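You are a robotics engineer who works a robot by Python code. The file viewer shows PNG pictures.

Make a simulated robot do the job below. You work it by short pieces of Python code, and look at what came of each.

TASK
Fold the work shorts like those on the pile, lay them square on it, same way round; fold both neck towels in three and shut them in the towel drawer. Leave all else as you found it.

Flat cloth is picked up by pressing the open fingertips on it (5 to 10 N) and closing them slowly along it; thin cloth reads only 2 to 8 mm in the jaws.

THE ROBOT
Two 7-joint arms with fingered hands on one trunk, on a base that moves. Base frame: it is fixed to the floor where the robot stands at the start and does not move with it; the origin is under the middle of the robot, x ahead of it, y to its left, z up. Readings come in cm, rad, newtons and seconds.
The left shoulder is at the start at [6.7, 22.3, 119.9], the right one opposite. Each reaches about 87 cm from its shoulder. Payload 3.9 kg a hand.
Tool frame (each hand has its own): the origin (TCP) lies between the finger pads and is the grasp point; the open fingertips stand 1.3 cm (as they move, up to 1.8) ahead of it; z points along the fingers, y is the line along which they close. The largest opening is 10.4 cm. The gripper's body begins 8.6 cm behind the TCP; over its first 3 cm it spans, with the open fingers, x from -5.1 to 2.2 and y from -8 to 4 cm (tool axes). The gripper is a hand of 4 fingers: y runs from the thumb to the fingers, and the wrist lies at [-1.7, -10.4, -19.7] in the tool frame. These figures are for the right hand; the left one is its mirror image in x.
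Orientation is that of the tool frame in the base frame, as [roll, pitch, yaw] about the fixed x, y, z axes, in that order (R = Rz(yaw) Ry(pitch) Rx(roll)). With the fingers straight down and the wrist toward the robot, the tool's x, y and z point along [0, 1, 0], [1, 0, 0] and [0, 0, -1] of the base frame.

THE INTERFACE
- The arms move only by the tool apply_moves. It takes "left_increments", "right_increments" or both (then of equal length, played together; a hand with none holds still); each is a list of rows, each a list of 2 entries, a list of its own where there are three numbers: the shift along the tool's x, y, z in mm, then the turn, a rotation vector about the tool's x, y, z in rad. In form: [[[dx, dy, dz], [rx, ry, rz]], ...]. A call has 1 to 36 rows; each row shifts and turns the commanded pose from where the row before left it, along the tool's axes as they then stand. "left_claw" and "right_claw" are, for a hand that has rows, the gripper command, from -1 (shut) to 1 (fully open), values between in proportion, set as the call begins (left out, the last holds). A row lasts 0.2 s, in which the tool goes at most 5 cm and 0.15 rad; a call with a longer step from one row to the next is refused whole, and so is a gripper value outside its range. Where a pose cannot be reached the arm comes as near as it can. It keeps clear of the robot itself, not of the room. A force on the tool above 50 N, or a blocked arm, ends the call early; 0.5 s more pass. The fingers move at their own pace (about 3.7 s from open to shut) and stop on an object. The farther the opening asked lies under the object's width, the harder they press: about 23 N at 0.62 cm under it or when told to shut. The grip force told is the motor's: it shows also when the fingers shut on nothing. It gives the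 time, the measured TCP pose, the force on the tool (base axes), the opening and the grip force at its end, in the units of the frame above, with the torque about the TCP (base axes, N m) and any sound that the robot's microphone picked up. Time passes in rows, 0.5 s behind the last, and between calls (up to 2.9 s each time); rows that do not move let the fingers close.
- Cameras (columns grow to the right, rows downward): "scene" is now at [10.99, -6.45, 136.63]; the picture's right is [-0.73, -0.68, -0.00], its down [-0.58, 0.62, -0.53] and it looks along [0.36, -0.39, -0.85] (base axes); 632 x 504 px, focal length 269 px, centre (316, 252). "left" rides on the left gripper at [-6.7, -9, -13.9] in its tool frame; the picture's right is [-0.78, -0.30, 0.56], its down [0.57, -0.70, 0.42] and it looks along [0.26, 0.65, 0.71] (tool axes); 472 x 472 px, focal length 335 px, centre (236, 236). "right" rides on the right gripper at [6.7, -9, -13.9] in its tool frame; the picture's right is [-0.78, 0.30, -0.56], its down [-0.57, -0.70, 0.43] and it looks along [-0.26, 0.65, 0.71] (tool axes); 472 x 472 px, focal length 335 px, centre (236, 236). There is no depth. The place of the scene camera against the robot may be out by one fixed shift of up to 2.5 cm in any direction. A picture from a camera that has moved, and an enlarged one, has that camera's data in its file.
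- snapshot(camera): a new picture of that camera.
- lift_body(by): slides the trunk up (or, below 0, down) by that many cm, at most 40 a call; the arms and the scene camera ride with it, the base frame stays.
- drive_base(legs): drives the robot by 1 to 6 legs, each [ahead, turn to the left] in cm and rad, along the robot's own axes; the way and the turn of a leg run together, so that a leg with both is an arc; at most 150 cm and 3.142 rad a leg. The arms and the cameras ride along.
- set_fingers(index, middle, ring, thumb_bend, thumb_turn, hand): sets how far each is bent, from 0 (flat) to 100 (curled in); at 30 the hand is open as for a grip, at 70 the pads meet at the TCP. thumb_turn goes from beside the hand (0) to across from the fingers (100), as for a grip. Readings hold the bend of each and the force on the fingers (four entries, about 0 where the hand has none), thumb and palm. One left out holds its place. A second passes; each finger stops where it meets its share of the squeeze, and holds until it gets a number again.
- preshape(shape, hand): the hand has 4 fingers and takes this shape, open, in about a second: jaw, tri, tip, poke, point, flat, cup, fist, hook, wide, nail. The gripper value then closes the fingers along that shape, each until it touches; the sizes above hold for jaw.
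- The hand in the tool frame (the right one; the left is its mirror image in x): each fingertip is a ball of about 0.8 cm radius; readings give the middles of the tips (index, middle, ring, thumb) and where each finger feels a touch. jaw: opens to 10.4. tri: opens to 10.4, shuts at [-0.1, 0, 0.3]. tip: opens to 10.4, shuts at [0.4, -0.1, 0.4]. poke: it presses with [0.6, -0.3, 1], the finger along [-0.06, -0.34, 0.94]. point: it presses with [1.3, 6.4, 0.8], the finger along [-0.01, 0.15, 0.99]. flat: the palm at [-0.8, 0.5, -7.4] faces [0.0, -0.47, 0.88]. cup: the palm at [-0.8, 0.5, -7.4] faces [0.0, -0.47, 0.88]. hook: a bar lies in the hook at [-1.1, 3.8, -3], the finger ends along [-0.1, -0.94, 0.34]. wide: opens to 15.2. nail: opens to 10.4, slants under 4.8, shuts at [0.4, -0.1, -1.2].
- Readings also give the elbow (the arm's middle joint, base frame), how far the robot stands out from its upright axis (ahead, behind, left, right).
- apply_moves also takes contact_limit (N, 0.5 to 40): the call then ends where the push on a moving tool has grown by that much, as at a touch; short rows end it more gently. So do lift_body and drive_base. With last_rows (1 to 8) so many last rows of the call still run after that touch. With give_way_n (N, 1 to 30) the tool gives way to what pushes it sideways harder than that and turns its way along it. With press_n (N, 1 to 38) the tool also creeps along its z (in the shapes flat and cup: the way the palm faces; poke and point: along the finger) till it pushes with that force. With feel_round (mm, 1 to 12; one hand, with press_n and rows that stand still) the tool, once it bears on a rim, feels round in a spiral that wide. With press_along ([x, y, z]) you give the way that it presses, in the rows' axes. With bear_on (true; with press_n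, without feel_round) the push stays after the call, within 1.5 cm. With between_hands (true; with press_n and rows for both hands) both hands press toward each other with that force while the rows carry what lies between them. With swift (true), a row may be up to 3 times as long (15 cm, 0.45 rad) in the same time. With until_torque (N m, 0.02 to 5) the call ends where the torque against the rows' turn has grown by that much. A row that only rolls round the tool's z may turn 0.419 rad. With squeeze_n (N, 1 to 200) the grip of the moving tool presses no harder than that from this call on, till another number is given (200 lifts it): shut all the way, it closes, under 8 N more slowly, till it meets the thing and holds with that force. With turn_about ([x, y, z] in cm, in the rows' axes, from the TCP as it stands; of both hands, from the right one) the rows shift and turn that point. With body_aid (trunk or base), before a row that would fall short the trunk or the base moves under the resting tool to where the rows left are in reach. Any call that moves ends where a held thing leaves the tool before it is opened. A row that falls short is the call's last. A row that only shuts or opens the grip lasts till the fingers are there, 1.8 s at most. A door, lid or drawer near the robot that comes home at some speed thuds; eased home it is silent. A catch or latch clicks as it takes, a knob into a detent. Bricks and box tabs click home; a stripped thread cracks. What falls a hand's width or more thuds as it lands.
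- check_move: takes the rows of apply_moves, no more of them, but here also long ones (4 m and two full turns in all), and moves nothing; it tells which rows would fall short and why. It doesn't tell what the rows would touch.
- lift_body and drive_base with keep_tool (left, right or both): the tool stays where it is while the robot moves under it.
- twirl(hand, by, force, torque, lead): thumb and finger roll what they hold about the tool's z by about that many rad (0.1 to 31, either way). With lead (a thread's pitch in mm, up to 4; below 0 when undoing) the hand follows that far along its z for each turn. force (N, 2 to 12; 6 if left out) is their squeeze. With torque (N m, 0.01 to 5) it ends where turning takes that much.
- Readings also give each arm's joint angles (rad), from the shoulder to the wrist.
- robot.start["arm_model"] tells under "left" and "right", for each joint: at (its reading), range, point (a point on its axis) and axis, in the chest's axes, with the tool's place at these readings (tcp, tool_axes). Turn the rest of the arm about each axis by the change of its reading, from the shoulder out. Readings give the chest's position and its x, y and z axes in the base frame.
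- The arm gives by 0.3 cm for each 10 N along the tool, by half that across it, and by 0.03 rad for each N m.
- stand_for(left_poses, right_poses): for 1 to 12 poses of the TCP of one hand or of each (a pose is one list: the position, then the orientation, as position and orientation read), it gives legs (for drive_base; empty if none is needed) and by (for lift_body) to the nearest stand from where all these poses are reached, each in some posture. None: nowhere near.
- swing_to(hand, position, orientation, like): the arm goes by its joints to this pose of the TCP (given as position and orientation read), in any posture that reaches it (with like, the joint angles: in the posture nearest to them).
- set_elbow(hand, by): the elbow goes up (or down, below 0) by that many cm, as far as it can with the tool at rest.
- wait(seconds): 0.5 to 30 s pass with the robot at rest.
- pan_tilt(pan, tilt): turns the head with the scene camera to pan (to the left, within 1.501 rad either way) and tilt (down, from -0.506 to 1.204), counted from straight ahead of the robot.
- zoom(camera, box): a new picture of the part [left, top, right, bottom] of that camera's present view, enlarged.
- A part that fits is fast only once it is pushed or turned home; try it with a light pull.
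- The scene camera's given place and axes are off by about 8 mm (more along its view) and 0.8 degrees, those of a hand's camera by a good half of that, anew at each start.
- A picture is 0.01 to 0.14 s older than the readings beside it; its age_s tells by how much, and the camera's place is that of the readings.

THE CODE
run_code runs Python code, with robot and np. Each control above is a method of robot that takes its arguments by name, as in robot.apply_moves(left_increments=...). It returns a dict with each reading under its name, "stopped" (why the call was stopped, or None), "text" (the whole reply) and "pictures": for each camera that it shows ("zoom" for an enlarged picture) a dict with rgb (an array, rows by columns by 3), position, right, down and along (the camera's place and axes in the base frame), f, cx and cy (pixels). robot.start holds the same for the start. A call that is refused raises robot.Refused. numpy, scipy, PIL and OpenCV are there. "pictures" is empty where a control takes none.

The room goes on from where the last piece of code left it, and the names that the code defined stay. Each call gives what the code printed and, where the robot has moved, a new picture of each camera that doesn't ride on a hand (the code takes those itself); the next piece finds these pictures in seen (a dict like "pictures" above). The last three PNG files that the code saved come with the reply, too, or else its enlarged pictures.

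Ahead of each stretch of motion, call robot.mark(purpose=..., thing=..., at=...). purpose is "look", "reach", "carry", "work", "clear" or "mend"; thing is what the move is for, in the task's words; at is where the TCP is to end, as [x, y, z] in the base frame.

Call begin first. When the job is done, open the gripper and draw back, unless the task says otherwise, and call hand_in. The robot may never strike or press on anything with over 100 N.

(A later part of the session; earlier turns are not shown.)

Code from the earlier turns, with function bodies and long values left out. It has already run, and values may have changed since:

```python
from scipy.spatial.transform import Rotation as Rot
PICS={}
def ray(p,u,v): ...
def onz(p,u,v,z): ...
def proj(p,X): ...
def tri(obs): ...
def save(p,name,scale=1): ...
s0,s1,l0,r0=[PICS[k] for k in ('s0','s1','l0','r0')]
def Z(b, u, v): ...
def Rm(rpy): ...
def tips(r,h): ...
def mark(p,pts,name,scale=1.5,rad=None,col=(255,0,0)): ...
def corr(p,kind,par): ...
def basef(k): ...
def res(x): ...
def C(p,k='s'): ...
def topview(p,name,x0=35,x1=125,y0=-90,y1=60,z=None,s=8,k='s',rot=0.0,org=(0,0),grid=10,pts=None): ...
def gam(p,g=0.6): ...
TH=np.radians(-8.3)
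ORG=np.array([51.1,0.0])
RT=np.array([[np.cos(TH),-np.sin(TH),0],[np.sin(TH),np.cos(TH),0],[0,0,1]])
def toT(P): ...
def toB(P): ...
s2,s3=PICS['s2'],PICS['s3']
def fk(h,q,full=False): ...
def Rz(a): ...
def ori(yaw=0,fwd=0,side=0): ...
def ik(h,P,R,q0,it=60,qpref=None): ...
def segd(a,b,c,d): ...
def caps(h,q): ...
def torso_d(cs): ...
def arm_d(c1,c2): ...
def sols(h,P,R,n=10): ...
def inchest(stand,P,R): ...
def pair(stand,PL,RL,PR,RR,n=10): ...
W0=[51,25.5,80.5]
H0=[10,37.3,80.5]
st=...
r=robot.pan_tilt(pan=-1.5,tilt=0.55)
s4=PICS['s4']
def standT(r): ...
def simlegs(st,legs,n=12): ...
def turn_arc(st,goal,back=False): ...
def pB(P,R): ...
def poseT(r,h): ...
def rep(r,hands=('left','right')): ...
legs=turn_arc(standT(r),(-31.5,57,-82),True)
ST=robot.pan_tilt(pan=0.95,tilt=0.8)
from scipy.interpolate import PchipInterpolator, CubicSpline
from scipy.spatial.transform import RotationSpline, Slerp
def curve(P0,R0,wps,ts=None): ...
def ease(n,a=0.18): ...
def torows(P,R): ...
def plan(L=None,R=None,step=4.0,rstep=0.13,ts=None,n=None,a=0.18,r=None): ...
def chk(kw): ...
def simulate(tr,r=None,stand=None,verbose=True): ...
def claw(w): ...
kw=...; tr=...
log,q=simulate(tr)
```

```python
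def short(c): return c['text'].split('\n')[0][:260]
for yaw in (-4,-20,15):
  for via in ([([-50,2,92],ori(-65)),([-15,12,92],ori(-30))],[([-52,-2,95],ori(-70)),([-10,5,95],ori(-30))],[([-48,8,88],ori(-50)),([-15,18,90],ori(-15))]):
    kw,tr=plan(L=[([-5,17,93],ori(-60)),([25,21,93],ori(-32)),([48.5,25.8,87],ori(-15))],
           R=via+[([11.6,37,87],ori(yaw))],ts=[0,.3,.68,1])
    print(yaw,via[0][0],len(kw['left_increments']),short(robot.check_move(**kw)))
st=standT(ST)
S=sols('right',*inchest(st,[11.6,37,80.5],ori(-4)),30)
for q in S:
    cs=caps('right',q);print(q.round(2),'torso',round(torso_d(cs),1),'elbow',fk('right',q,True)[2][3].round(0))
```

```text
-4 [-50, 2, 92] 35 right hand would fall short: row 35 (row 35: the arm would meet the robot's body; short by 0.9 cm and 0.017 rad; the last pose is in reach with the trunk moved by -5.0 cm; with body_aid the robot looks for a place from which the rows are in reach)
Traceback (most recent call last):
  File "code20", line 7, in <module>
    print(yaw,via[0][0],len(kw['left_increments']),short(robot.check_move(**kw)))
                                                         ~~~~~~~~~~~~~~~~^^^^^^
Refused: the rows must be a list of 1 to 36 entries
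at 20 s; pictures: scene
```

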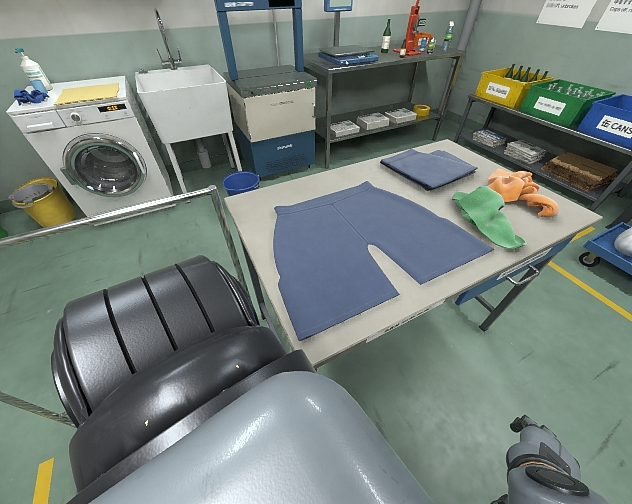

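```python
for yaw,fw in ((-4,0),(-15,0),(10,0),(20,0),(-4,6)):
  for end in ([11.6,37,80.5],[9,36.5,80.5]):
    kw,tr=plan(L=[([-5,17,93],ori(-60)),([25,21,93],ori(-32)),([48.5,25.8,87],ori(-15)),([48.5,25.8,80.5],ori(-15))],
           R=[([-50,2,92],ori(-65)),([-15,12,92],ori(-30)),([end[0],end[1],87],ori(yaw,fw)),(end,None)],ts=[0,.28,.62,.92,1],n=36,a=0)
    print(yaw,fw,end,short(robot.check_move(**kw)))
S=sols('right',*inchest(st,[11.6,37,80.5],ori(-4)),30) if 0 else sols('right',*inchest(standT(ST),[11.6,37,80.5],ori(-4)),20)
for q in S:
    cs=caps('right',q);print(q.round(2),'torso',round(torso_d(cs),1),'elbow',fk('right',q,True)[2][3].round(0))
```

```text
-4 0 [11.6, 37, 80.5] right hand would fall short: row 33, 34, 35, 36 (row 33: the arm would meet the robot's body; short by 1.2 cm and 0.035 rad; the last pose is in reach with the trunk moved by -15.0 cm; with body_aid the robot looks for a place from which the rows are in reach)
-4 0 [9, 36.5, 80.5] every row is in reach
-15 0 [11.6, 37, 80.5] right hand would fall short: row 32, 33, 34, 35, 36 (row 32: the arm would meet the robot's body; short by 1.1 cm and 0.017 rad; no clear posture reaches the last pose from here; with body_aid the robot looks for a place from which the rows are in reach)
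-15 0 [9, 36.5, 80.5] right hand would fall short: row 36 (row 36: the arm would meet the robot's body; short by 0.6 cm and 0.0 rad; the last pose is in reach with the trunk moved by -10.0 cm; with body_aid the robot looks for a place from which the rows are in reach)
10 0 [11.6, 37, 80.5] right hand would fall short: row 33, 34, 35, 36 (row 33: the arm would meet the robot's body; short by 0.6 cm and 0.035 rad; the last pose is in reach with the trunk moved by -10.0 cm; with body_aid the robot looks for a place from which the rows are in reach)
10 0 [9, 36.5, 80.5] every row is in reach
20 0 [11.6, 37, 80.5] right hand would fall short: row 33, 34, 35, 36 (row 33: the arm would meet the robot's body; short by 0.7 cm and 0.052 rad; the last pose is in reach with the trunk moved by -15.0 cm; with body_aid the robot looks for a place from which the rows are in reach)
20 0 [9, 36.5, 80.5] every row is in reach
-4 6 [11.6, 37, 80.5] right hand would fall short: row 36 (row 36: the arm would meet the robot's body; short by 2.2 cm and 0.0 rad; the last pose is in reach with the trunk moved by -15.0 cm; with body_aid the robot looks for a place from which the rows are in reach)
-4 6 [9, 36.5, 80.5] every row is in reach
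[ 1.04 -0.36 -1.59  1.22  0.6  -0.87  0.67] torso 7.4 elbow [ 27.  -6. -15.]
[ 1.03 -0.36 -1.58  1.22  0.59 -0.88  0.66] torso 7.3 elbow [ 27.  -6. -15.]
[ 1.03 -0.36 -1.59  1.22  0.59 -0.88  0.66] torso 7.3 elbow [ 27.  -6. -15.]
[ 1.54 -0.36 -1.85  1.26  0.84 -0.59  1.1 ] torso 9.9 elbow [30. -3. -5.]
[ 1.   -0.36 -1.57  1.22  0.58 -0.89  0.64] torso 7.0 elbow [ 26.  -6. -16.]
[ 1.07 -0.35 -1.61  1.23  0.62 -0.86  0.7 ] torso 7.8 elbow [ 27.  -6. -15.]
[ 1.56 -0.36 -1.86  1.26  0.84 -0.58  1.12] torso 9.9 elbow [30. -3. -5.]
[ 1.02 -0.36 -1.58  1.22  0.59 -0.88  0.65] torso 7.2 elbow [ 27.  -6. -16.]
[ 1.12 -0.35 -1.63  1.23  0.64 -0.84  0.73] torso 8.2 elbow [ 28.  -6. -14.]
[ 1.52 -0.35 -1.84  1.26  0.83 -0.6   1.08] torso 9.9 elbow [30. -3. -6.]
[ 1.01 -0.36 -1.57  1.22  0.58 -0.89  0.64] torso 7.1 elbow [ 26.  -6. -16.]
[ 1.4  -0.34 -1.78  1.26  0.78 -0.68  0.97] torso 9.7 elbow [30. -4. -8.]
at 20 s; pictures: scene
```

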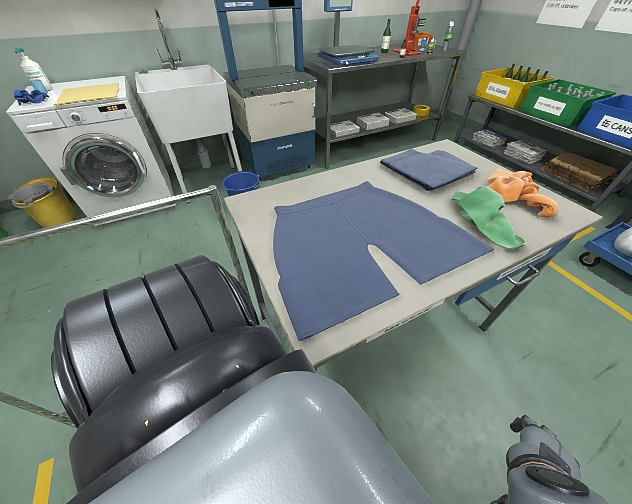

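```python
def emul(seq,r=None):
    """seq: list of (stand, (PL,RL) or None, (PR,RR) or None): checks as if the robot stood there"""
    r=ST if r is None else r
    cur=standT(r);Rc=Rz(np.radians(cur[2]));kw={}
    for k,h in ((1,'left'),(2,'right')):
        if all(s[k] is None for s in seq): continue
        P0,R0=poseT(r,h);Ps=[P0];Rs=[R0]
        for s in seq:
            if s[k] is None: Ps.append(Ps[-1]);Rs.append(Rs[-1]);continue
            p,R=inchest(s[0],*s[k]);Ps.append(Rc@p+[cur[0],cur[1],cur[3]]);Rs.append(Rc@R)
        kw[h+'_increments']=torows(Ps,Rs)
    c=robot.check_move(**kw)
    return ' | '.join(l[:150] for l in c['text'].split('\n') if 'fingertips at' not in l)
cur=standT(ST)
def foldseq(b,hd,dz,d,oW=ori(-20,5,0),oH=ori(-20,12,0)):
    c=np.radians(cur[2]);A=np.array([cur[0]-b*np.cos(c),cur[1]-b*np.sin(c),hd,cur[3]+dz]);v=d*np.array([np.cos(np.radians(hd)),np.sin(np.radians(hd)),0])
    B=A+np.r_[v,0]
    dx=v[0]/2
    seq=[(cur,([-5,17,93],ori(-60)),([-50,2,92],ori(-65))),(A,([25,21,93],ori(-32)),([-15,12,92],ori(-30))),
     (A,([48.5,25.8,87],ori(-15)),([11.6,37,87],ori(-4))),(A,([48.5,25.8,80.5],ori(-15)),([11.6,37,80.5],ori(-4))),
     (A,([44.9,26.8,80.5],ori(-15)),([15.3,36.7,80.5],ori(-4))),(A,([44.9-dx,8-v[1]/2,90],ori(-15)),([15.3-dx,20,100],ori(-12,5))),
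     (B,([44.9,-9.5,82.5],oW),([15.3,-19,82.5],oH))]
    ys=np.linspace(0,1,20)[:,None]*v[:2]+A[:2]
    return seq,np.linalg.norm(ys-[3.5,37.9],axis=1).min()-26.8,B
for b,hd,dz,d in [(0,-73,0,28),(0,-73,-8,28),(0,-76,-8,28),(4,-77,-6,30),(4,-77,-12,30),(8,-81,-8,32),(6,-78,-8,30),(0,-81,-15,28),(3,-75,-6,29)]:
    seq,cl,B=foldseq(b,hd,dz,d);print((b,hd,dz,d),'leg',round(cl,1),B.round(1),emul(seq))
```

```text
(0, -73, 0, 28) leg 0.8 [-23.   30.1 -73.  119.8] right hand would fall short: row 5 (row 5: the arm would meet the robot's body; short by 1.3 cm and 0.0 rad; another posture of the arm reaches the la
(0, -73, -8, 28) leg 0.8 [-23.   30.1 -73.  111.8] every row is in reach
(0, -76, -8, 28) leg 2.2 [-24.4  29.7 -76.  111.8] right hand would fall short: row 5 (row 5: the arm would meet the robot's body; short by 1.3 cm and 0.0 rad; another posture of the arm reaches the la
(4, -77, -6, 30) leg 2.4 [-25.   31.6 -77.  113.8] right hand would fall short: row 5 (row 5: the arm would meet the robot's body; short by 1.6 cm and 0.0 rad; another posture of the arm reaches the la
(4, -77, -12, 30) leg 2.4 [-25.   31.6 -77.  107.8] right hand would fall short: row 5 (row 5: the arm would meet the robot's body; short by 1.3 cm and 0.0 rad; another posture of the arm reaches the la
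(8, -81, -8, 32) leg 4.4 [-27.4  33.2 -81.  111.8] right hand would fall short: row 5, 6 (row 5: the arm would meet the robot's body; short by 3.7 cm and 0.0 rad; another posture of the arm reaches the
(6, -78, -8, 30) leg 2.9 [-25.9  33.5 -78.  111.8] right hand would fall short: row 5 (row 5: the arm would meet the robot's body; short by 2.0 cm and 0.0 rad; another posture of the arm reaches the la
(0, -81, -15, 28) leg 4.5 [-26.8  29.2 -81.  104.8] right hand would fall short: row 5, 6 (row 5: the arm would meet the robot's body; short by 3.7 cm and 0.0 rad; another posture of the arm reaches the
(3, -75, -6, 29) leg 1.5 [-24.1  31.8 -75.  113.8] right hand would fall short: row 5 (row 5: the arm would meet the robot's body; short by 0.5 cm and 0.0 rad; another posture of the arm reaches the la
at 20 s; pictures: scene
```

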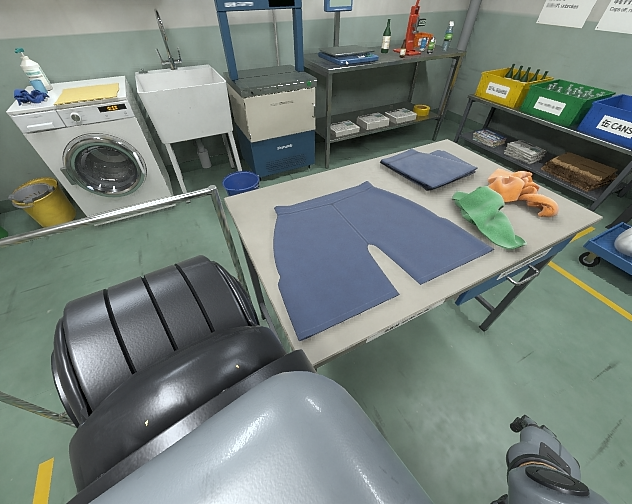

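```python
for b,hd,dz,d in [(4,-73,0,28),(4,-73,-6,28),(5,-72,-4,28),(6,-72,-6,29)]:
  for oW,oH in ((ori(-20,5,0),ori(-20,12,0)),(ori(-10,0,20),ori(-15,8,20)),(ori(0,0,30),ori(-5,10,30))):
    seq,cl,B=foldseq(b,hd,dz,d,oW,oH);print((b,hd,dz,d),'leg',round(cl,1),B.round(1),emul(seq))
zz=robot.zoom(camera='scene', box=[270,300,430,428])['pictures']['zoom']
```

```text
(4, -73, 0, 28) leg 0.6 [-23.6  34.1 -73.  119.8] right hand would fall short: row 5 (row 5: the arm would meet the robot's body; short by 0.9 cm and 0.0 rad; another posture of the arm reaches the la
(4, -73, 0, 28) leg 0.6 [-23.6  34.1 -73.  119.8] right hand would fall short: row 5 (row 5: the arm would meet the robot's body; short by 0.9 cm and 0.0 rad; the last pose is in reach with the trunk 
(4, -73, 0, 28) leg 0.6 [-23.6  34.1 -73.  119.8] right hand would fall short: row 5, 7 (row 5: the arm would meet the robot's body; short by 0.9 cm and 0.0 rad; no clear posture reaches the last pose
(4, -73, -6, 28) leg 0.6 [-23.6  34.1 -73.  113.8] every row is in reach
(4, -73, -6, 28) leg 0.6 [-23.6  34.1 -73.  113.8] every row is in reach
(4, -73, -6, 28) leg 0.6 [-23.6  34.1 -73.  113.8] right hand would fall short: row 7 (row 7: the arm is stretched; short by 3.3 cm and 0.087 rad; the last pose is in reach with the trunk moved by -20.
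(5, -72, -4, 28) leg 0.1 [-23.3  35.2 -72.  115.8] every row is in reach
(5, -72, -4, 28) leg 0.1 [-23.3  35.2 -72.  115.8] every row is in reach
(5, -72, -4, 28) leg 0.1 [-23.3  35.2 -72.  115.8] right hand would fall short: row 7 (row 7: the arm is stretched; short by 4.2 cm and 0.105 rad; no clear posture reaches the last pose from here; it d
(6, -72, -6, 29) leg -0.0 [-23.1  35.2 -72.  113.8] every row is in reach
(6, -72, -6, 29) leg -0.0 [-23.1  35.2 -72.  113.8] every row is in reach
(6, -72, -6, 29) leg -0.0 [-23.1  35.2 -72.  113.8] right hand would fall short: row 7 (row 7: the arm is stretched; short by 3.6 cm and 0.087 rad; no clear posture reaches the last pose from here; it d
at 20 s; pictures: scene, 072_zoom.png
```

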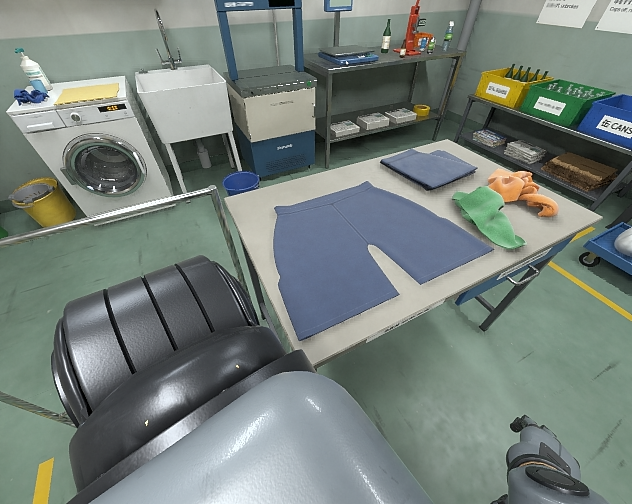

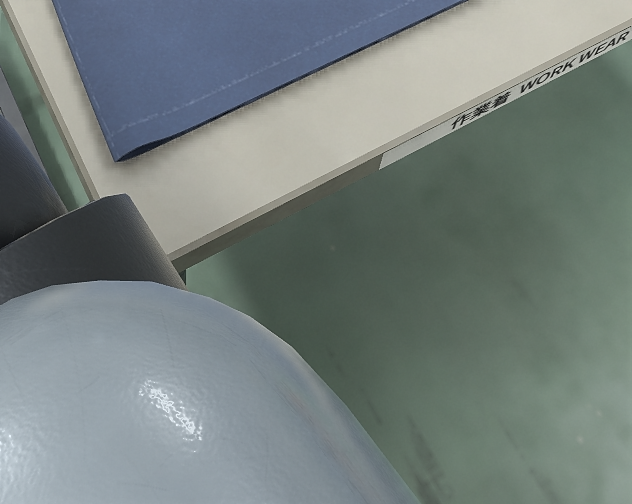

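```python
for p,u,v in ((s1,241,372),(s2,418/1.7,445/1.7),(s3,614/1.7,607/1.7)): print('leg foot',toT(onz(C(p),u,v,0)))
robot.mark(purpose='reach',thing='work shorts',at=list(map(float,toB([48.5,25.8,87]))))
ST=robot.drive_base(legs=[[-4.0,0.138]]);rep(ST,())
kw,tr=plan(L=[([-2,22,96],ori(-52)),([25,22,98],ori(-30)),([48.5,25.8,93],ori(-15))],
           R=[([-46,6,94],ori(-58)),([-15,15,97],ori(-28)),([11.6,37,93],ori(-4))],ts=[0,.3,.68,1],step=4.5)
print(len(kw['left_increments']));c=chk(kw)
if 'every row is in reach' in c['text']:
    ST=robot.apply_moves(**kw,left_claw=claw(7.5),right_claw=claw(7.5));rep(ST)
    ST=robot.lift_body(by=-6);rep(ST)
    def hands(scale=1.5):
        o={}
        for h,k in (('left','l'),('right','r')):
            o[k]=robot.snapshot(camera=h)['pictures'][h]
        return o
    HP=hands()
    for k,h in (('l','left'),('r','right')):
        T_=tips(ST,h);T2=T_.copy();T2[:,2]=80.6
        mark(C(HP[k],k),list(T2),k+'.png',rad=0.8)
```

```text
leg foot [ 1.861 38.614  0.   ]
leg foot [ 2.798 38.758  0.   ]
leg foot [ 2.515 37.236  0.   ]
t 21.5 stopped: None stand [-32.079  60.634 -73.287 119.82 ]
29
check: every row is in reach
left fingertips at the last pose, as now bent (base frame): [[107.8, 15.1, 92.7], [108.8, 17.1, 92.6], [109.7, 19.3, 93.0], [97.3, 20.9, 92.9]]
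right fingertips at the last pose, as now bent (base frame): [[74.0, 34.9, 92.8], [73.6, 32.6, 92.7], [73.1, 30.3, 93.1], [62.1, 36.3, 92.9]]
t 27.8 stopped: None stand [-32.075  60.675 -73.259 119.8  ]
  left P [48.51 25.79 93.02] z [-0. -0. -1.] y [ 0.97 -0.26 -0.  ] F [0.1 0.1 0.1] w 7.5 gf 0.1 ff [0.0, 0.0, 0.0, 0.0, 0.0, 0.0]
      q [0.501, 0.644, 0.417, 1.178, 0.014, -1.36, 0.553] elbow [ 12.1  49.8 102. ]
  right P [11.63 37.03 93.06] z [-0. -0. -1.] y [ 1.   -0.07 -0.  ] F [-0.7  0.3 -0.1] w 7.36 gf 0.1 ff [0.0, 0.0, 0.1, 0.0, 0.0, 0.0]
      q [1.307, -0.098, -1.363, 1.513, 0.803, -1.065, 0.735] elbow [-32.3  25.4 111.4]
  > left joints allow a turn about the tool's z of: [1.222, -0.349]
  > right joints allow a turn about the tool's z of: [0.349, -0.873]
t 29.1 stopped: None stand [-32.034  60.742 -73.253 113.88 ]
  left P [48.56 25.91 87.07] z [-0. -0. -1.] y [ 0.97 -0.26 -0.  ] F [0.1 0.2 0.2] w 7.5 gf 0.2 ff [0.0, 0.0, 0.0, 0.0, 0.0, 0.0]
      q [0.49, 0.654, 0.403, 1.183, 0.03, -1.36, 0.565] elbow [12.4 50.1 96.1]
  right P [11.63 37.09 87.08] z [-0. -0. -1.] y [ 1.   -0.07 -0.  ] F [ 0.3  0.1 -0.3] w 7.36 gf 0.1 ff [0.0, 0.0, 0.0, 0.0, 0.0, 0.0]
      q [1.306, -0.096, -1.365, 1.513, 0.803, -1.063, 0.737] elbow [-32.3  25.4 105.4]
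at 29 s; pictures: scene, l.png, r.png
```

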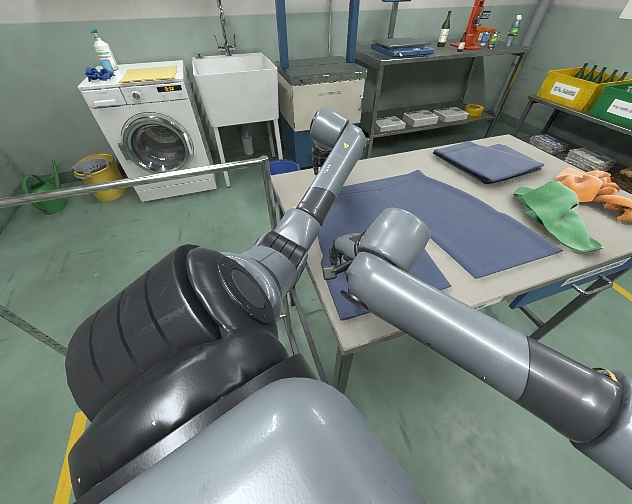

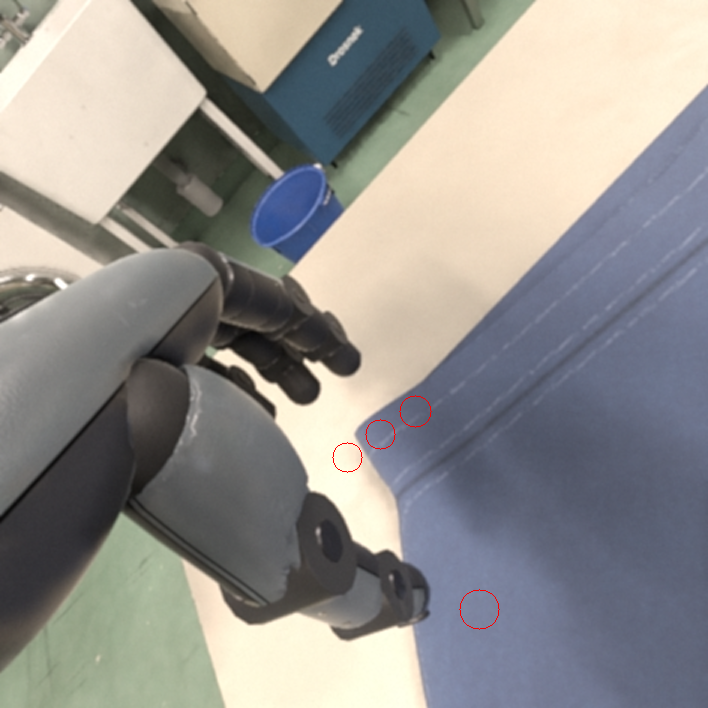

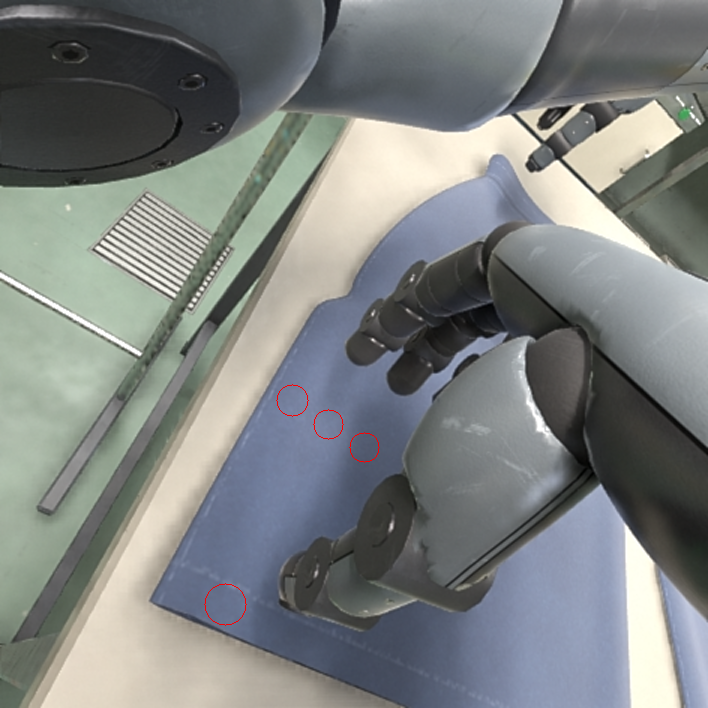

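```python
ZR=[[0.,0.,0.],[0.,0.,0.]]
robot.mark(purpose='reach',thing='work shorts',at=list(map(float,toB([47.8,25.3,81.3]))))
kw,tr=plan(L=[([47.8,25.3,82.9],ori(-15))],R=[([11.7,37,82.9],ori(-4))],step=1.5)
ST=robot.apply_moves(**kw);rep(ST)
ST=robot.apply_moves(left_increments=[ZR]*8,right_increments=[ZR]*8,press_n=7);rep(ST)
for h in ('left','right'): print(h,toT(tips(ST,h)).round(2))
def showhands(sc=1.5):
    global HP
    HP=hands()
    save(np.hstack([HP['l']['rgb'],HP['r']['rgb']]),'hands.png',sc)
showhands()
```

```text
t 30.3 stopped: None stand [-32.023  60.733 -73.253 113.86 ]
  left P [47.8  25.23 82.87] z [-0. -0. -1.] y [ 0.97 -0.26 -0.  ] F [-0.   0.2  0. ] w 7.5 gf 0.0 ff [0.1, 0.0, 0.0, 0.0, 0.1, 0.0]
      q [0.459, 0.609, 0.382, 1.145, 0.005, -1.278, 0.606] elbow [11.4 50.3 94.9]
  right P [11.74 37.   82.86] z [ 0.01  0.   -1.  ] y [ 1.   -0.07  0.01] F [-0.3 -0.   0. ] w 7.36 gf 0.2 ff [0.0, 0.1, 0.0, 0.0, 0.0, 0.0]
      q [1.421, -0.077, -1.55, 1.473, 0.843, -0.86, 0.881] elbow [-31.8  24.8 107.9]
  > left joints allow a turn about the tool's z of: [1.222, -1.047]
  > right joints allow a turn about the tool's z of: [0.175, -0.873]
t 32.4 stopped: None stand [-32.14   60.777 -73.252 113.87 ]
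  left P [47.8  25.24 81.25] z [ 0.01 -0.   -1.  ] y [ 0.97 -0.26  0.01] F [0.3 0.5 5. ] w 7.5 gf 0.0 ff [0.1, 0.1, 0.0, 0.1, 0.0, 0.0]
      q [0.447, 0.597, 0.375, 1.119, -0.007, -1.227, 0.62] elbow [11.  50.5 94.5]
  right P [11.76 37.03 81.35] z [ 0.01  0.   -1.  ] y [ 1.   -0.07  0.01] F [ 1.5 -0.6  8.5] w 7.68 gf 0.2 ff [0.1, 0.0, 0.0, 0.1, 0.0, 0.0]
      q [1.393, -0.094, -1.574, 1.442, 0.817, -0.838, 0.881] elbow [-31.7  25.2 107. ]
  > left joints allow a turn about the tool's z of: [1.222, -0.873]
  > right joints allow a turn about the tool's z of: [0.175, -0.873]
left [[51.85 23.03 80.92]
 [52.41 25.15 80.92]
 [52.92 27.26 81.31]
 [43.34 26.43 80.89]]
right [[16.36 37.82 81.08]
 [16.21 35.57 80.97]
 [16.12 33.27 81.39]
 [ 7.08 37.3  81.07]]
at 32 s; pictures: scene, hands.png
```

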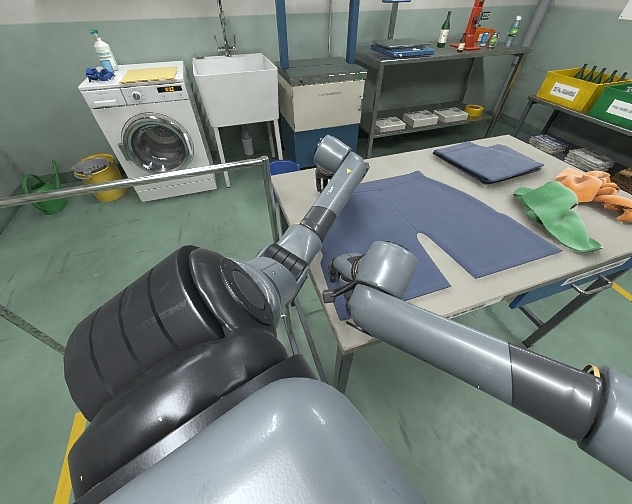

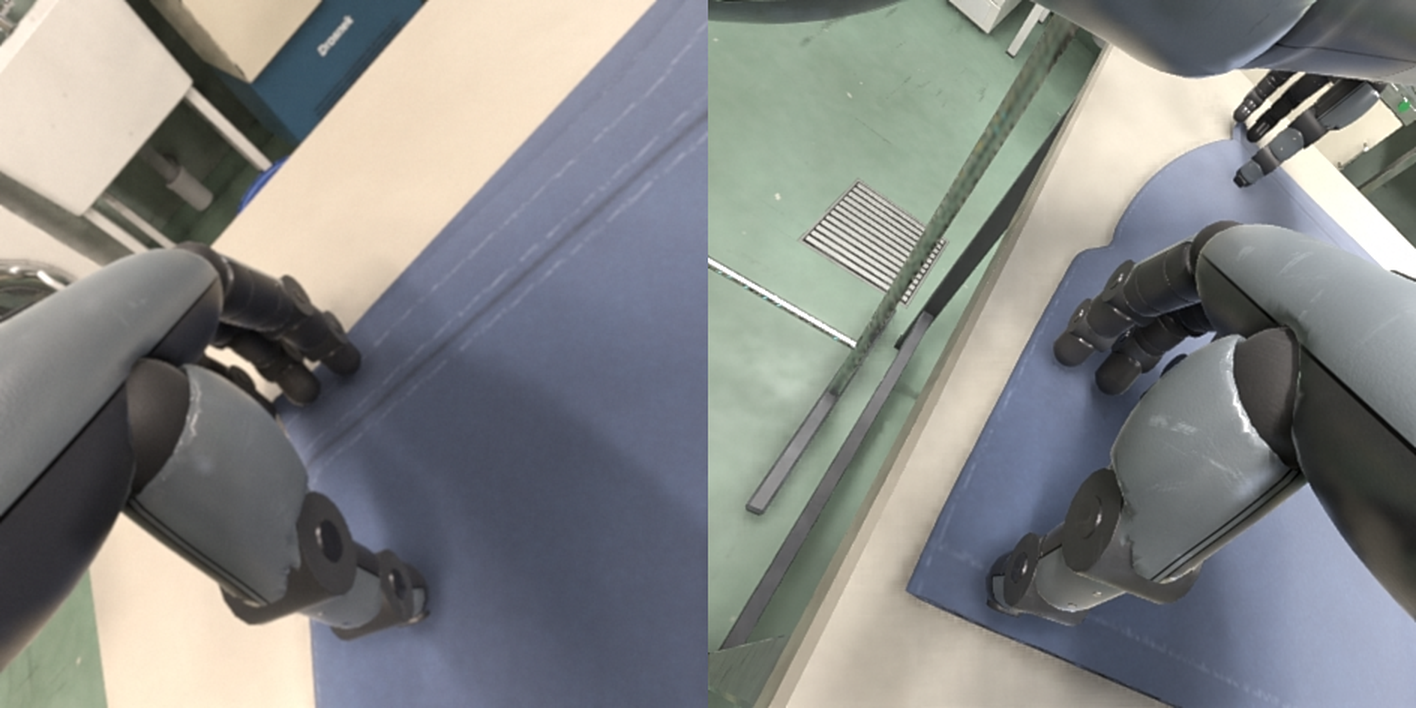

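```python
TZ=79.7
robot.mark(purpose='work',thing='work shorts',at=list(map(float,toB([44.6,26.1,81.3]))))
n=13
ST=robot.apply_moves(left_increments=[[[0.,-33/n,0.],[0.,0.,0.]]]*n+[ZR]*3,right_increments=[[[0.,33/n,0.],[0.,0.,0.]]]*n+[ZR]*3,press_n=7,left_claw=-1,right_claw=-1);rep(ST)
for h in ('left','right'): print(h,toT(tips(ST,h)).round(2))
print(ST['text'])
showhands()
```

```text
t 36.2 stopped: None stand [-32.205  60.808 -73.253 113.88 ]
  left P [44.66 25.99 81.4 ] z [ 0.01 -0.01 -1.  ] y [ 0.97 -0.26  0.01] F [ 1.4 -1.1  8.6] w 0.0 gf 8.8 ff [0.0, 0.0, 0.0, 0.0, 0.0, 0.0]
      q [0.36, 0.531, 0.391, 1.3, -0.035, -1.306, 0.637] elbow [ 9.3 52.1 92.3]
  right P [14.91 36.89 81.32] z [ 0.01  0.   -1.  ] y [ 1.   -0.07  0.01] F [-0.6  0.4  7.1] w 0.96 gf 22.7 ff [0.0, 0.0, 0.0, 0.0, 0.1, 0.0]
      q [1.415, -0.208, -1.555, 1.257, 0.89, -0.798, 0.798] elbow [-29.3  27.5 107.1]
  > left joints allow a turn about the tool's z of: [1.571, 0.0]
  > right joints allow a turn about the tool's z of: [0.175, -0.349]
left [[45.15 25.04 80.91]
 [45.52 26.88 80.92]
 [45.54 28.79 81.25]
 [43.38 26.28 81.01]]
right [[16.21 37.66 80.9 ]
 [16.09 35.72 80.98]
 [15.35 33.81 81.23]
 [14.42 37.12 81.34]]
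clock: 36.2
left_position: [99.04, 19.27, 81.4]
left_orientation: [3.133, 0.005, 1.162]
left_wrist_force: [1.2, -1.3, 8.6]
left_mean force: [1.09, -1.06, 7.41]
left_moment: [-0.03, -0.06, -0.01]
left_grip_width: 0.0
left_grip_force: 8.8
left_shape: jaw
left_bend: [66.0, 70.0, 72.0, 70.0, 100.0]
left_finger forces: [0.0, 0.0, 0.0, 0.0, 0.0, 0.0]
left_fingertips: [[-0.78, 0.72, 0.5], [1.09, 0.6, 0.48], [2.94, 0.12, 0.14], [-0.05, -1.31, 0.38]]
left_joint angles: [0.36, 0.531, 0.391, 1.3, -0.035, -1.306, 0.637]
left_elbow: [67.79, 50.2, 92.28]
right_position: [71.18, 34.35, 81.32]
right_orientation: [3.129, -0.002, 1.356]
right_wrist_force: [-0.5, 0.5, 7.1]
right_mean force: [-1.32, 0.31, 6.9]
right_moment: [-0.03, -0.09, 0.01]
right_grip_width: 0.96
right_grip_force: 22.7
right_shape: jaw
right_bend: [68.0, 67.0, 70.0, 67.0, 100.0]
right_finger forces: [0.0, 0.0, 0.0, 0.0, 0.1, 0.0]
right_fingertips: [[0.86, 1.24, 0.44], [-1.08, 1.25, 0.35], [-3.04, 0.65, 0.09], [0.2, -0.51, -0.03]]
right_joint angles: [1.415, -0.208, -1.555, 1.257, 0.89, -0.798, 0.798]
right_elbow: [26.11, 31.48, 107.11]
left joints allow a turn about the tool's z of: [1.571, 0.0]
right joints allow a turn about the tool's z of: [0.175, -0.349]
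trunk travel left (down, up): [-59.1, 34.9]
robot x, y, heading: [28.27, 64.92, -1.42]
stands out: [59.0, 24.0, 69.0, 30.0]
chest position: [28.01, 64.82, 113.88]
chest axes: [[0.1469, -0.9892, 0.0013], [0.9892, 0.1469, 0.0015], [-0.0016, 0.001, 1.0]]
head pan, tilt: [0.948, 0.798]
at 37 s; pictures: scene, hands.png
```

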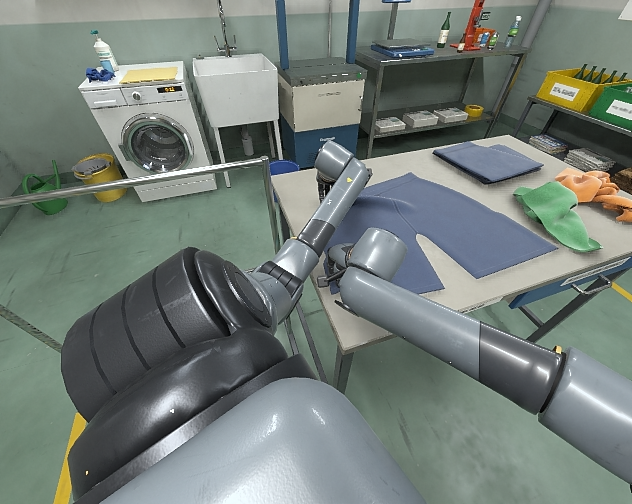

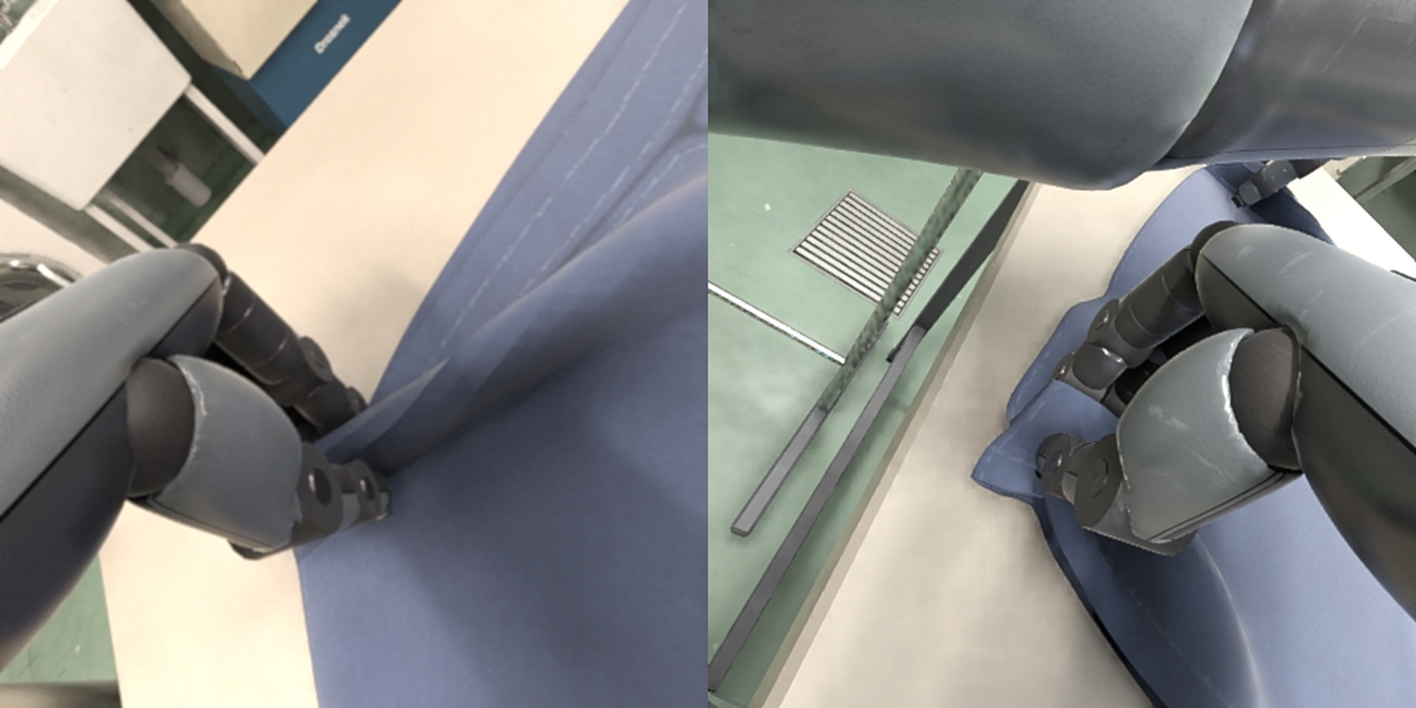

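```python
robot.mark(purpose='work',thing='work shorts',at=list(map(float,toB([42.8,15,95.5]))))
kw,tr=plan(L=[([44.4,24.5,87],ori(-15)),([43.6,20.5,92.3],ori(-15)),([42.8,15,95.5],ori(-15,0,0))],
           R=[([14.5,35,88.5],ori(-5)),([13.8,30.5,95.5],ori(-7,2)),([13.2,24,101],ori(-10,5))],ts=[0,.35,.68,1],step=2.0)
print(len(kw['left_increments']));c=chk(kw);simulate(tr)
if 'every row is in reach' in c['text']:
    ST=robot.apply_moves(**kw);rep(ST)
    showhands()
```

```text
16
check: every row is in reach
left fingertips at the last pose, as now bent (base frame): [[96.0, 7.7, 94.2], [96.7, 9.4, 94.2], [97.0, 11.2, 94.6], [94.7, 9.0, 94.3]]
right fingertips at the last pose, as now bent (base frame): [[69.3, 22.1, 100.4], [68.7, 20.3, 100.4], [67.6, 18.6, 100.7], [67.4, 22.0, 100.7]]
ik err 0.03 arm-arm -1.4 torso L,R 18.3 13.7 {'left': array([ 0.801,  0.623,  0.221,  1.057, -0.062, -1.506,  0.686]), 'right': array([ 1.616,  0.1  , -1.213,  1.399,  1.153, -0.989,  0.607])}
t 40.5 stopped: None stand [-31.967  60.701 -73.259 113.84 ]
  left P [42.94 14.97 94.62] z [-0.01  0.01 -1.  ] y [ 0.97 -0.26 -0.01] F [-0.2  0.1 -0.3] w 0.0 gf 22.9 ff [0.1, 0.0, 0.0, 0.0, 0.0, 0.0]
      q [0.782, 0.651, 0.171, 1.058, -0.009, -1.506, 0.717] elbow [ 12.   43.1 101.2]
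  right P [ 13.53  23.89 100.63] z [ 0.08 -0.01 -1.  ] y [ 0.98 -0.17  0.08] F [ 0.2  0.2 -0.8] w 0.68 gf 22.7 ff [0.0, 0.0, 0.1, 0.0, 0.1, 0.0]
      q [1.859, 0.168, -1.459, 1.403, 1.403, -0.766, 0.681] elbow [-33.7  22.7 122.3]
  > left joints allow a turn about the tool's z of: [1.396, -0.349]
  > right joints allow a turn about the tool's z of: [0.873, -0.873]
at 41 s; pictures: scene, hands.png
```

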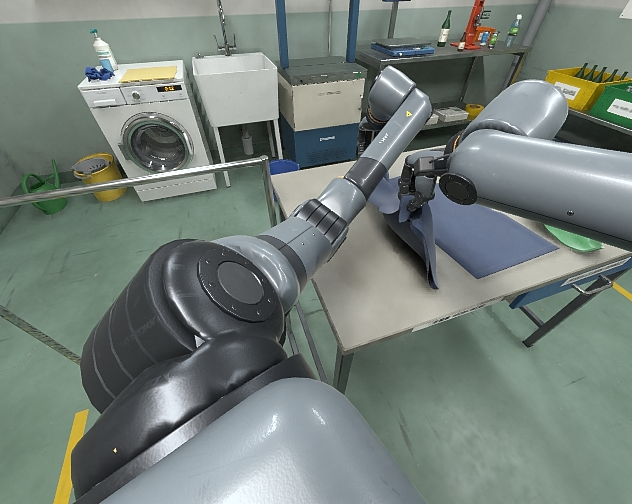

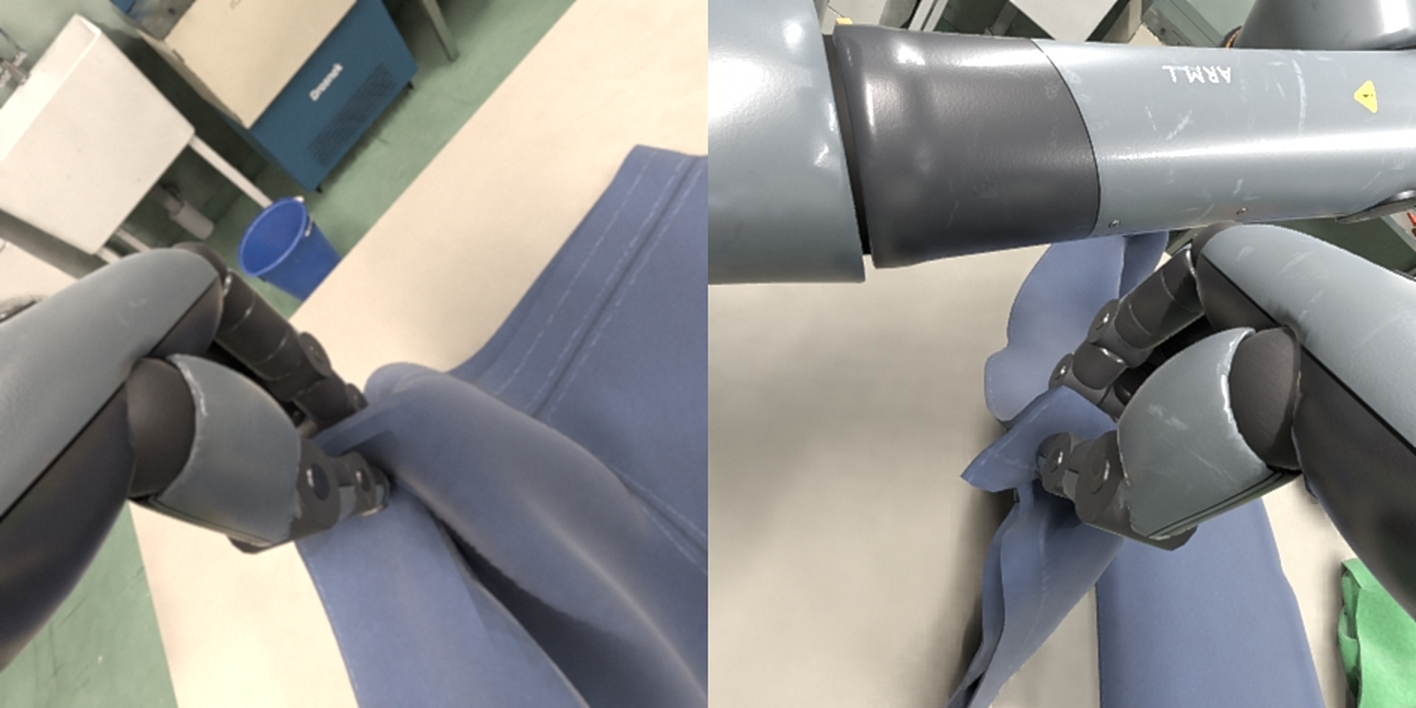

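```python
robot.mark(purpose='work',thing='work shorts',at=list(map(float,toB([44.5,1,94.6]))))
ST=robot.drive_base(legs=[[13.0,0.0]],keep_tool='left');rep(ST)
if ST['stopped'] is None:
    ST=robot.drive_base(legs=[[13.5,-0.05]]);rep(ST)
showhands()
```

```text
t 44.1 stopped: None stand [-28.151  48.049 -73.149 113.84 ]
  left P [43.16 14.86 94.58] z [-0.01  0.01 -1.  ] y [ 0.97 -0.26 -0.01] F [-0.1  0.1 -0.6] w 0.0 gf 22.4 ff [0.0, 0.0, 0.1, 0.0, 0.0, 0.1]
      q [0.396, 0.583, 0.4, 1.662, 0.002, -1.74, 0.607] elbow [14.4 39.1 93.5]
  right P [ 17.4   11.32 100.61] z [ 0.08 -0.01 -1.  ] y [ 0.98 -0.17  0.08] F [ 0.3  0.1 -0.5] w 0.68 gf 23.2 ff [0.0, 0.0, 0.0, 0.0, 0.1, 0.0]
      q [1.859, 0.168, -1.459, 1.403, 1.401, -0.768, 0.682] elbow [-29.8  10.  122.3]
t 46.0 stopped: None stand [-24.576  35.11  -76.134 113.83 ]
  left P [44.91 -1.71 94.5 ] z [-0.01  0.01 -1.  ] y [ 0.95 -0.31 -0.01] F [ 0.   0.  -0.8] w 0.0 gf 22.6 ff [0.0, 0.0, 0.1, 0.1, 0.0, 0.1]
      q [0.396, 0.583, 0.4, 1.662, 0.002, -1.74, 0.606] elbow [17.4 24.2 93.5]
  right P [ 18.99  -3.9  100.53] z [ 0.07 -0.02 -1.  ] y [ 0.97 -0.22  0.08] F [ 0.3  0.  -0.6] w 0.68 gf 23.2 ff [0.0, 0.1, 0.0, 0.0, 0.0, 0.0]
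      q [1.859, 0.168, -1.459, 1.403, 1.401, -0.766, 0.682] elbow [-28.3  -2.6 122.3]
at 47 s; pictures: scene, hands.png
```

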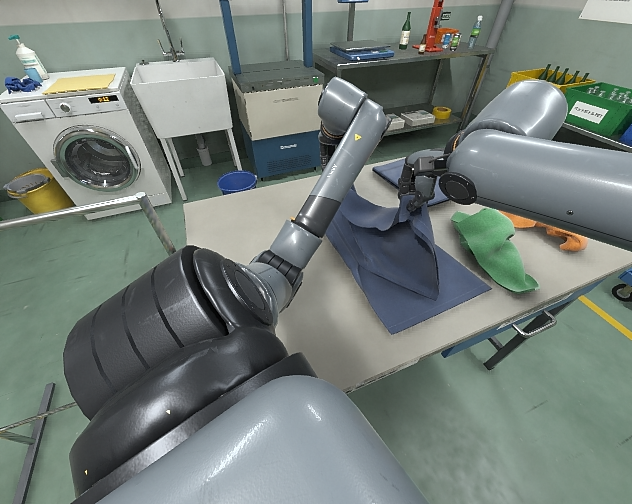

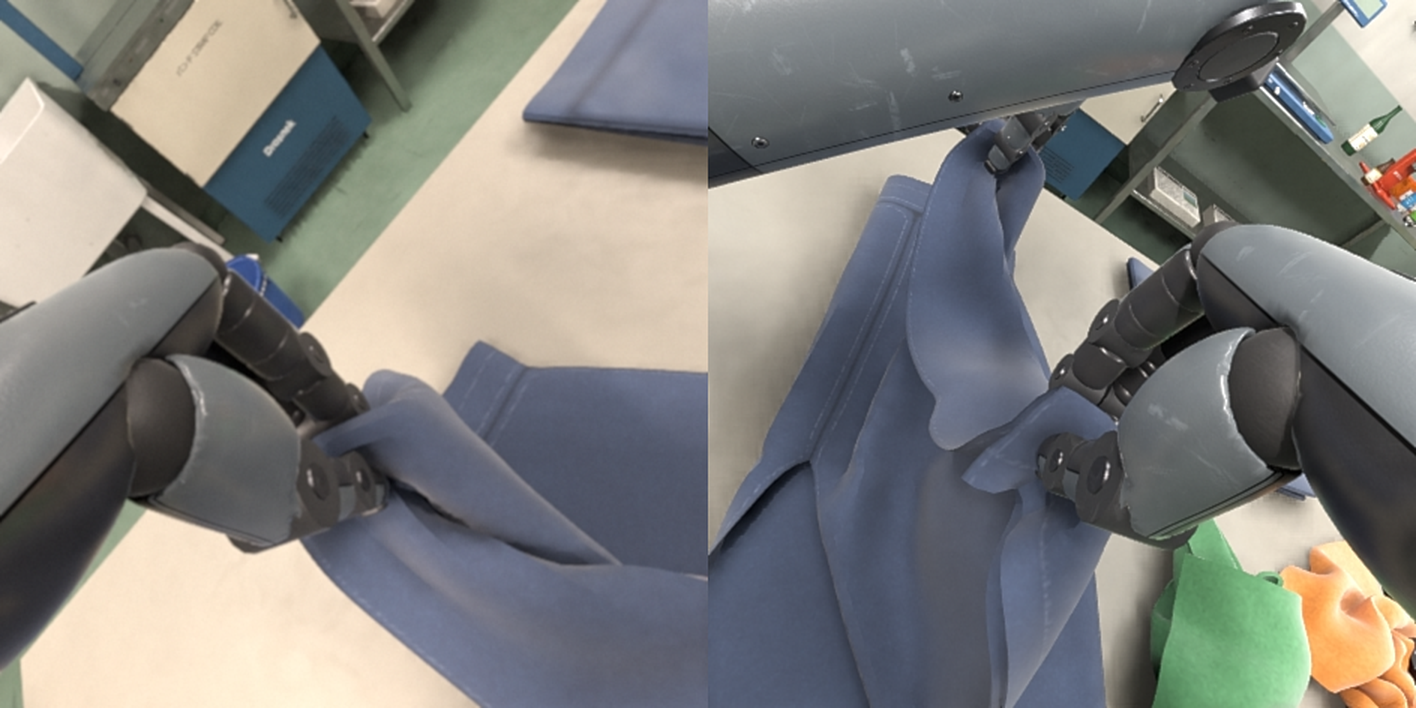

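```python
def scene(box=None):
    return robot.snapshot(camera='scene')['pictures']['scene'] if box is None else robot.zoom(camera='scene',box=box)['pictures']['zoom']
def TV(p,name='top.png',x0=-10,x1=72,y0=-75,y1=45,s=10,z=None,k='s',pts=None,grid=10):
    return topview(p,name,x0=x0,x1=x1,y0=y0,y1=y1,rot=TH,org=ORG,s=s,z=(TZ+0.4 if z is None else z),k=k,pts=pts,grid=grid)
z1=scene([300,160,520,340]);save(gam(z1,0.75),'a.png',1.8)
_=TV(z1,y0=-40,y1=25,s=12)
zr=robot.zoom(camera='right',box=[0,72,400,472])['pictures']['zoom'];save(gam(zr,0.75),'b.png',2)
```

```text
at 47 s; pictures: a.png, top.png, b.png
```

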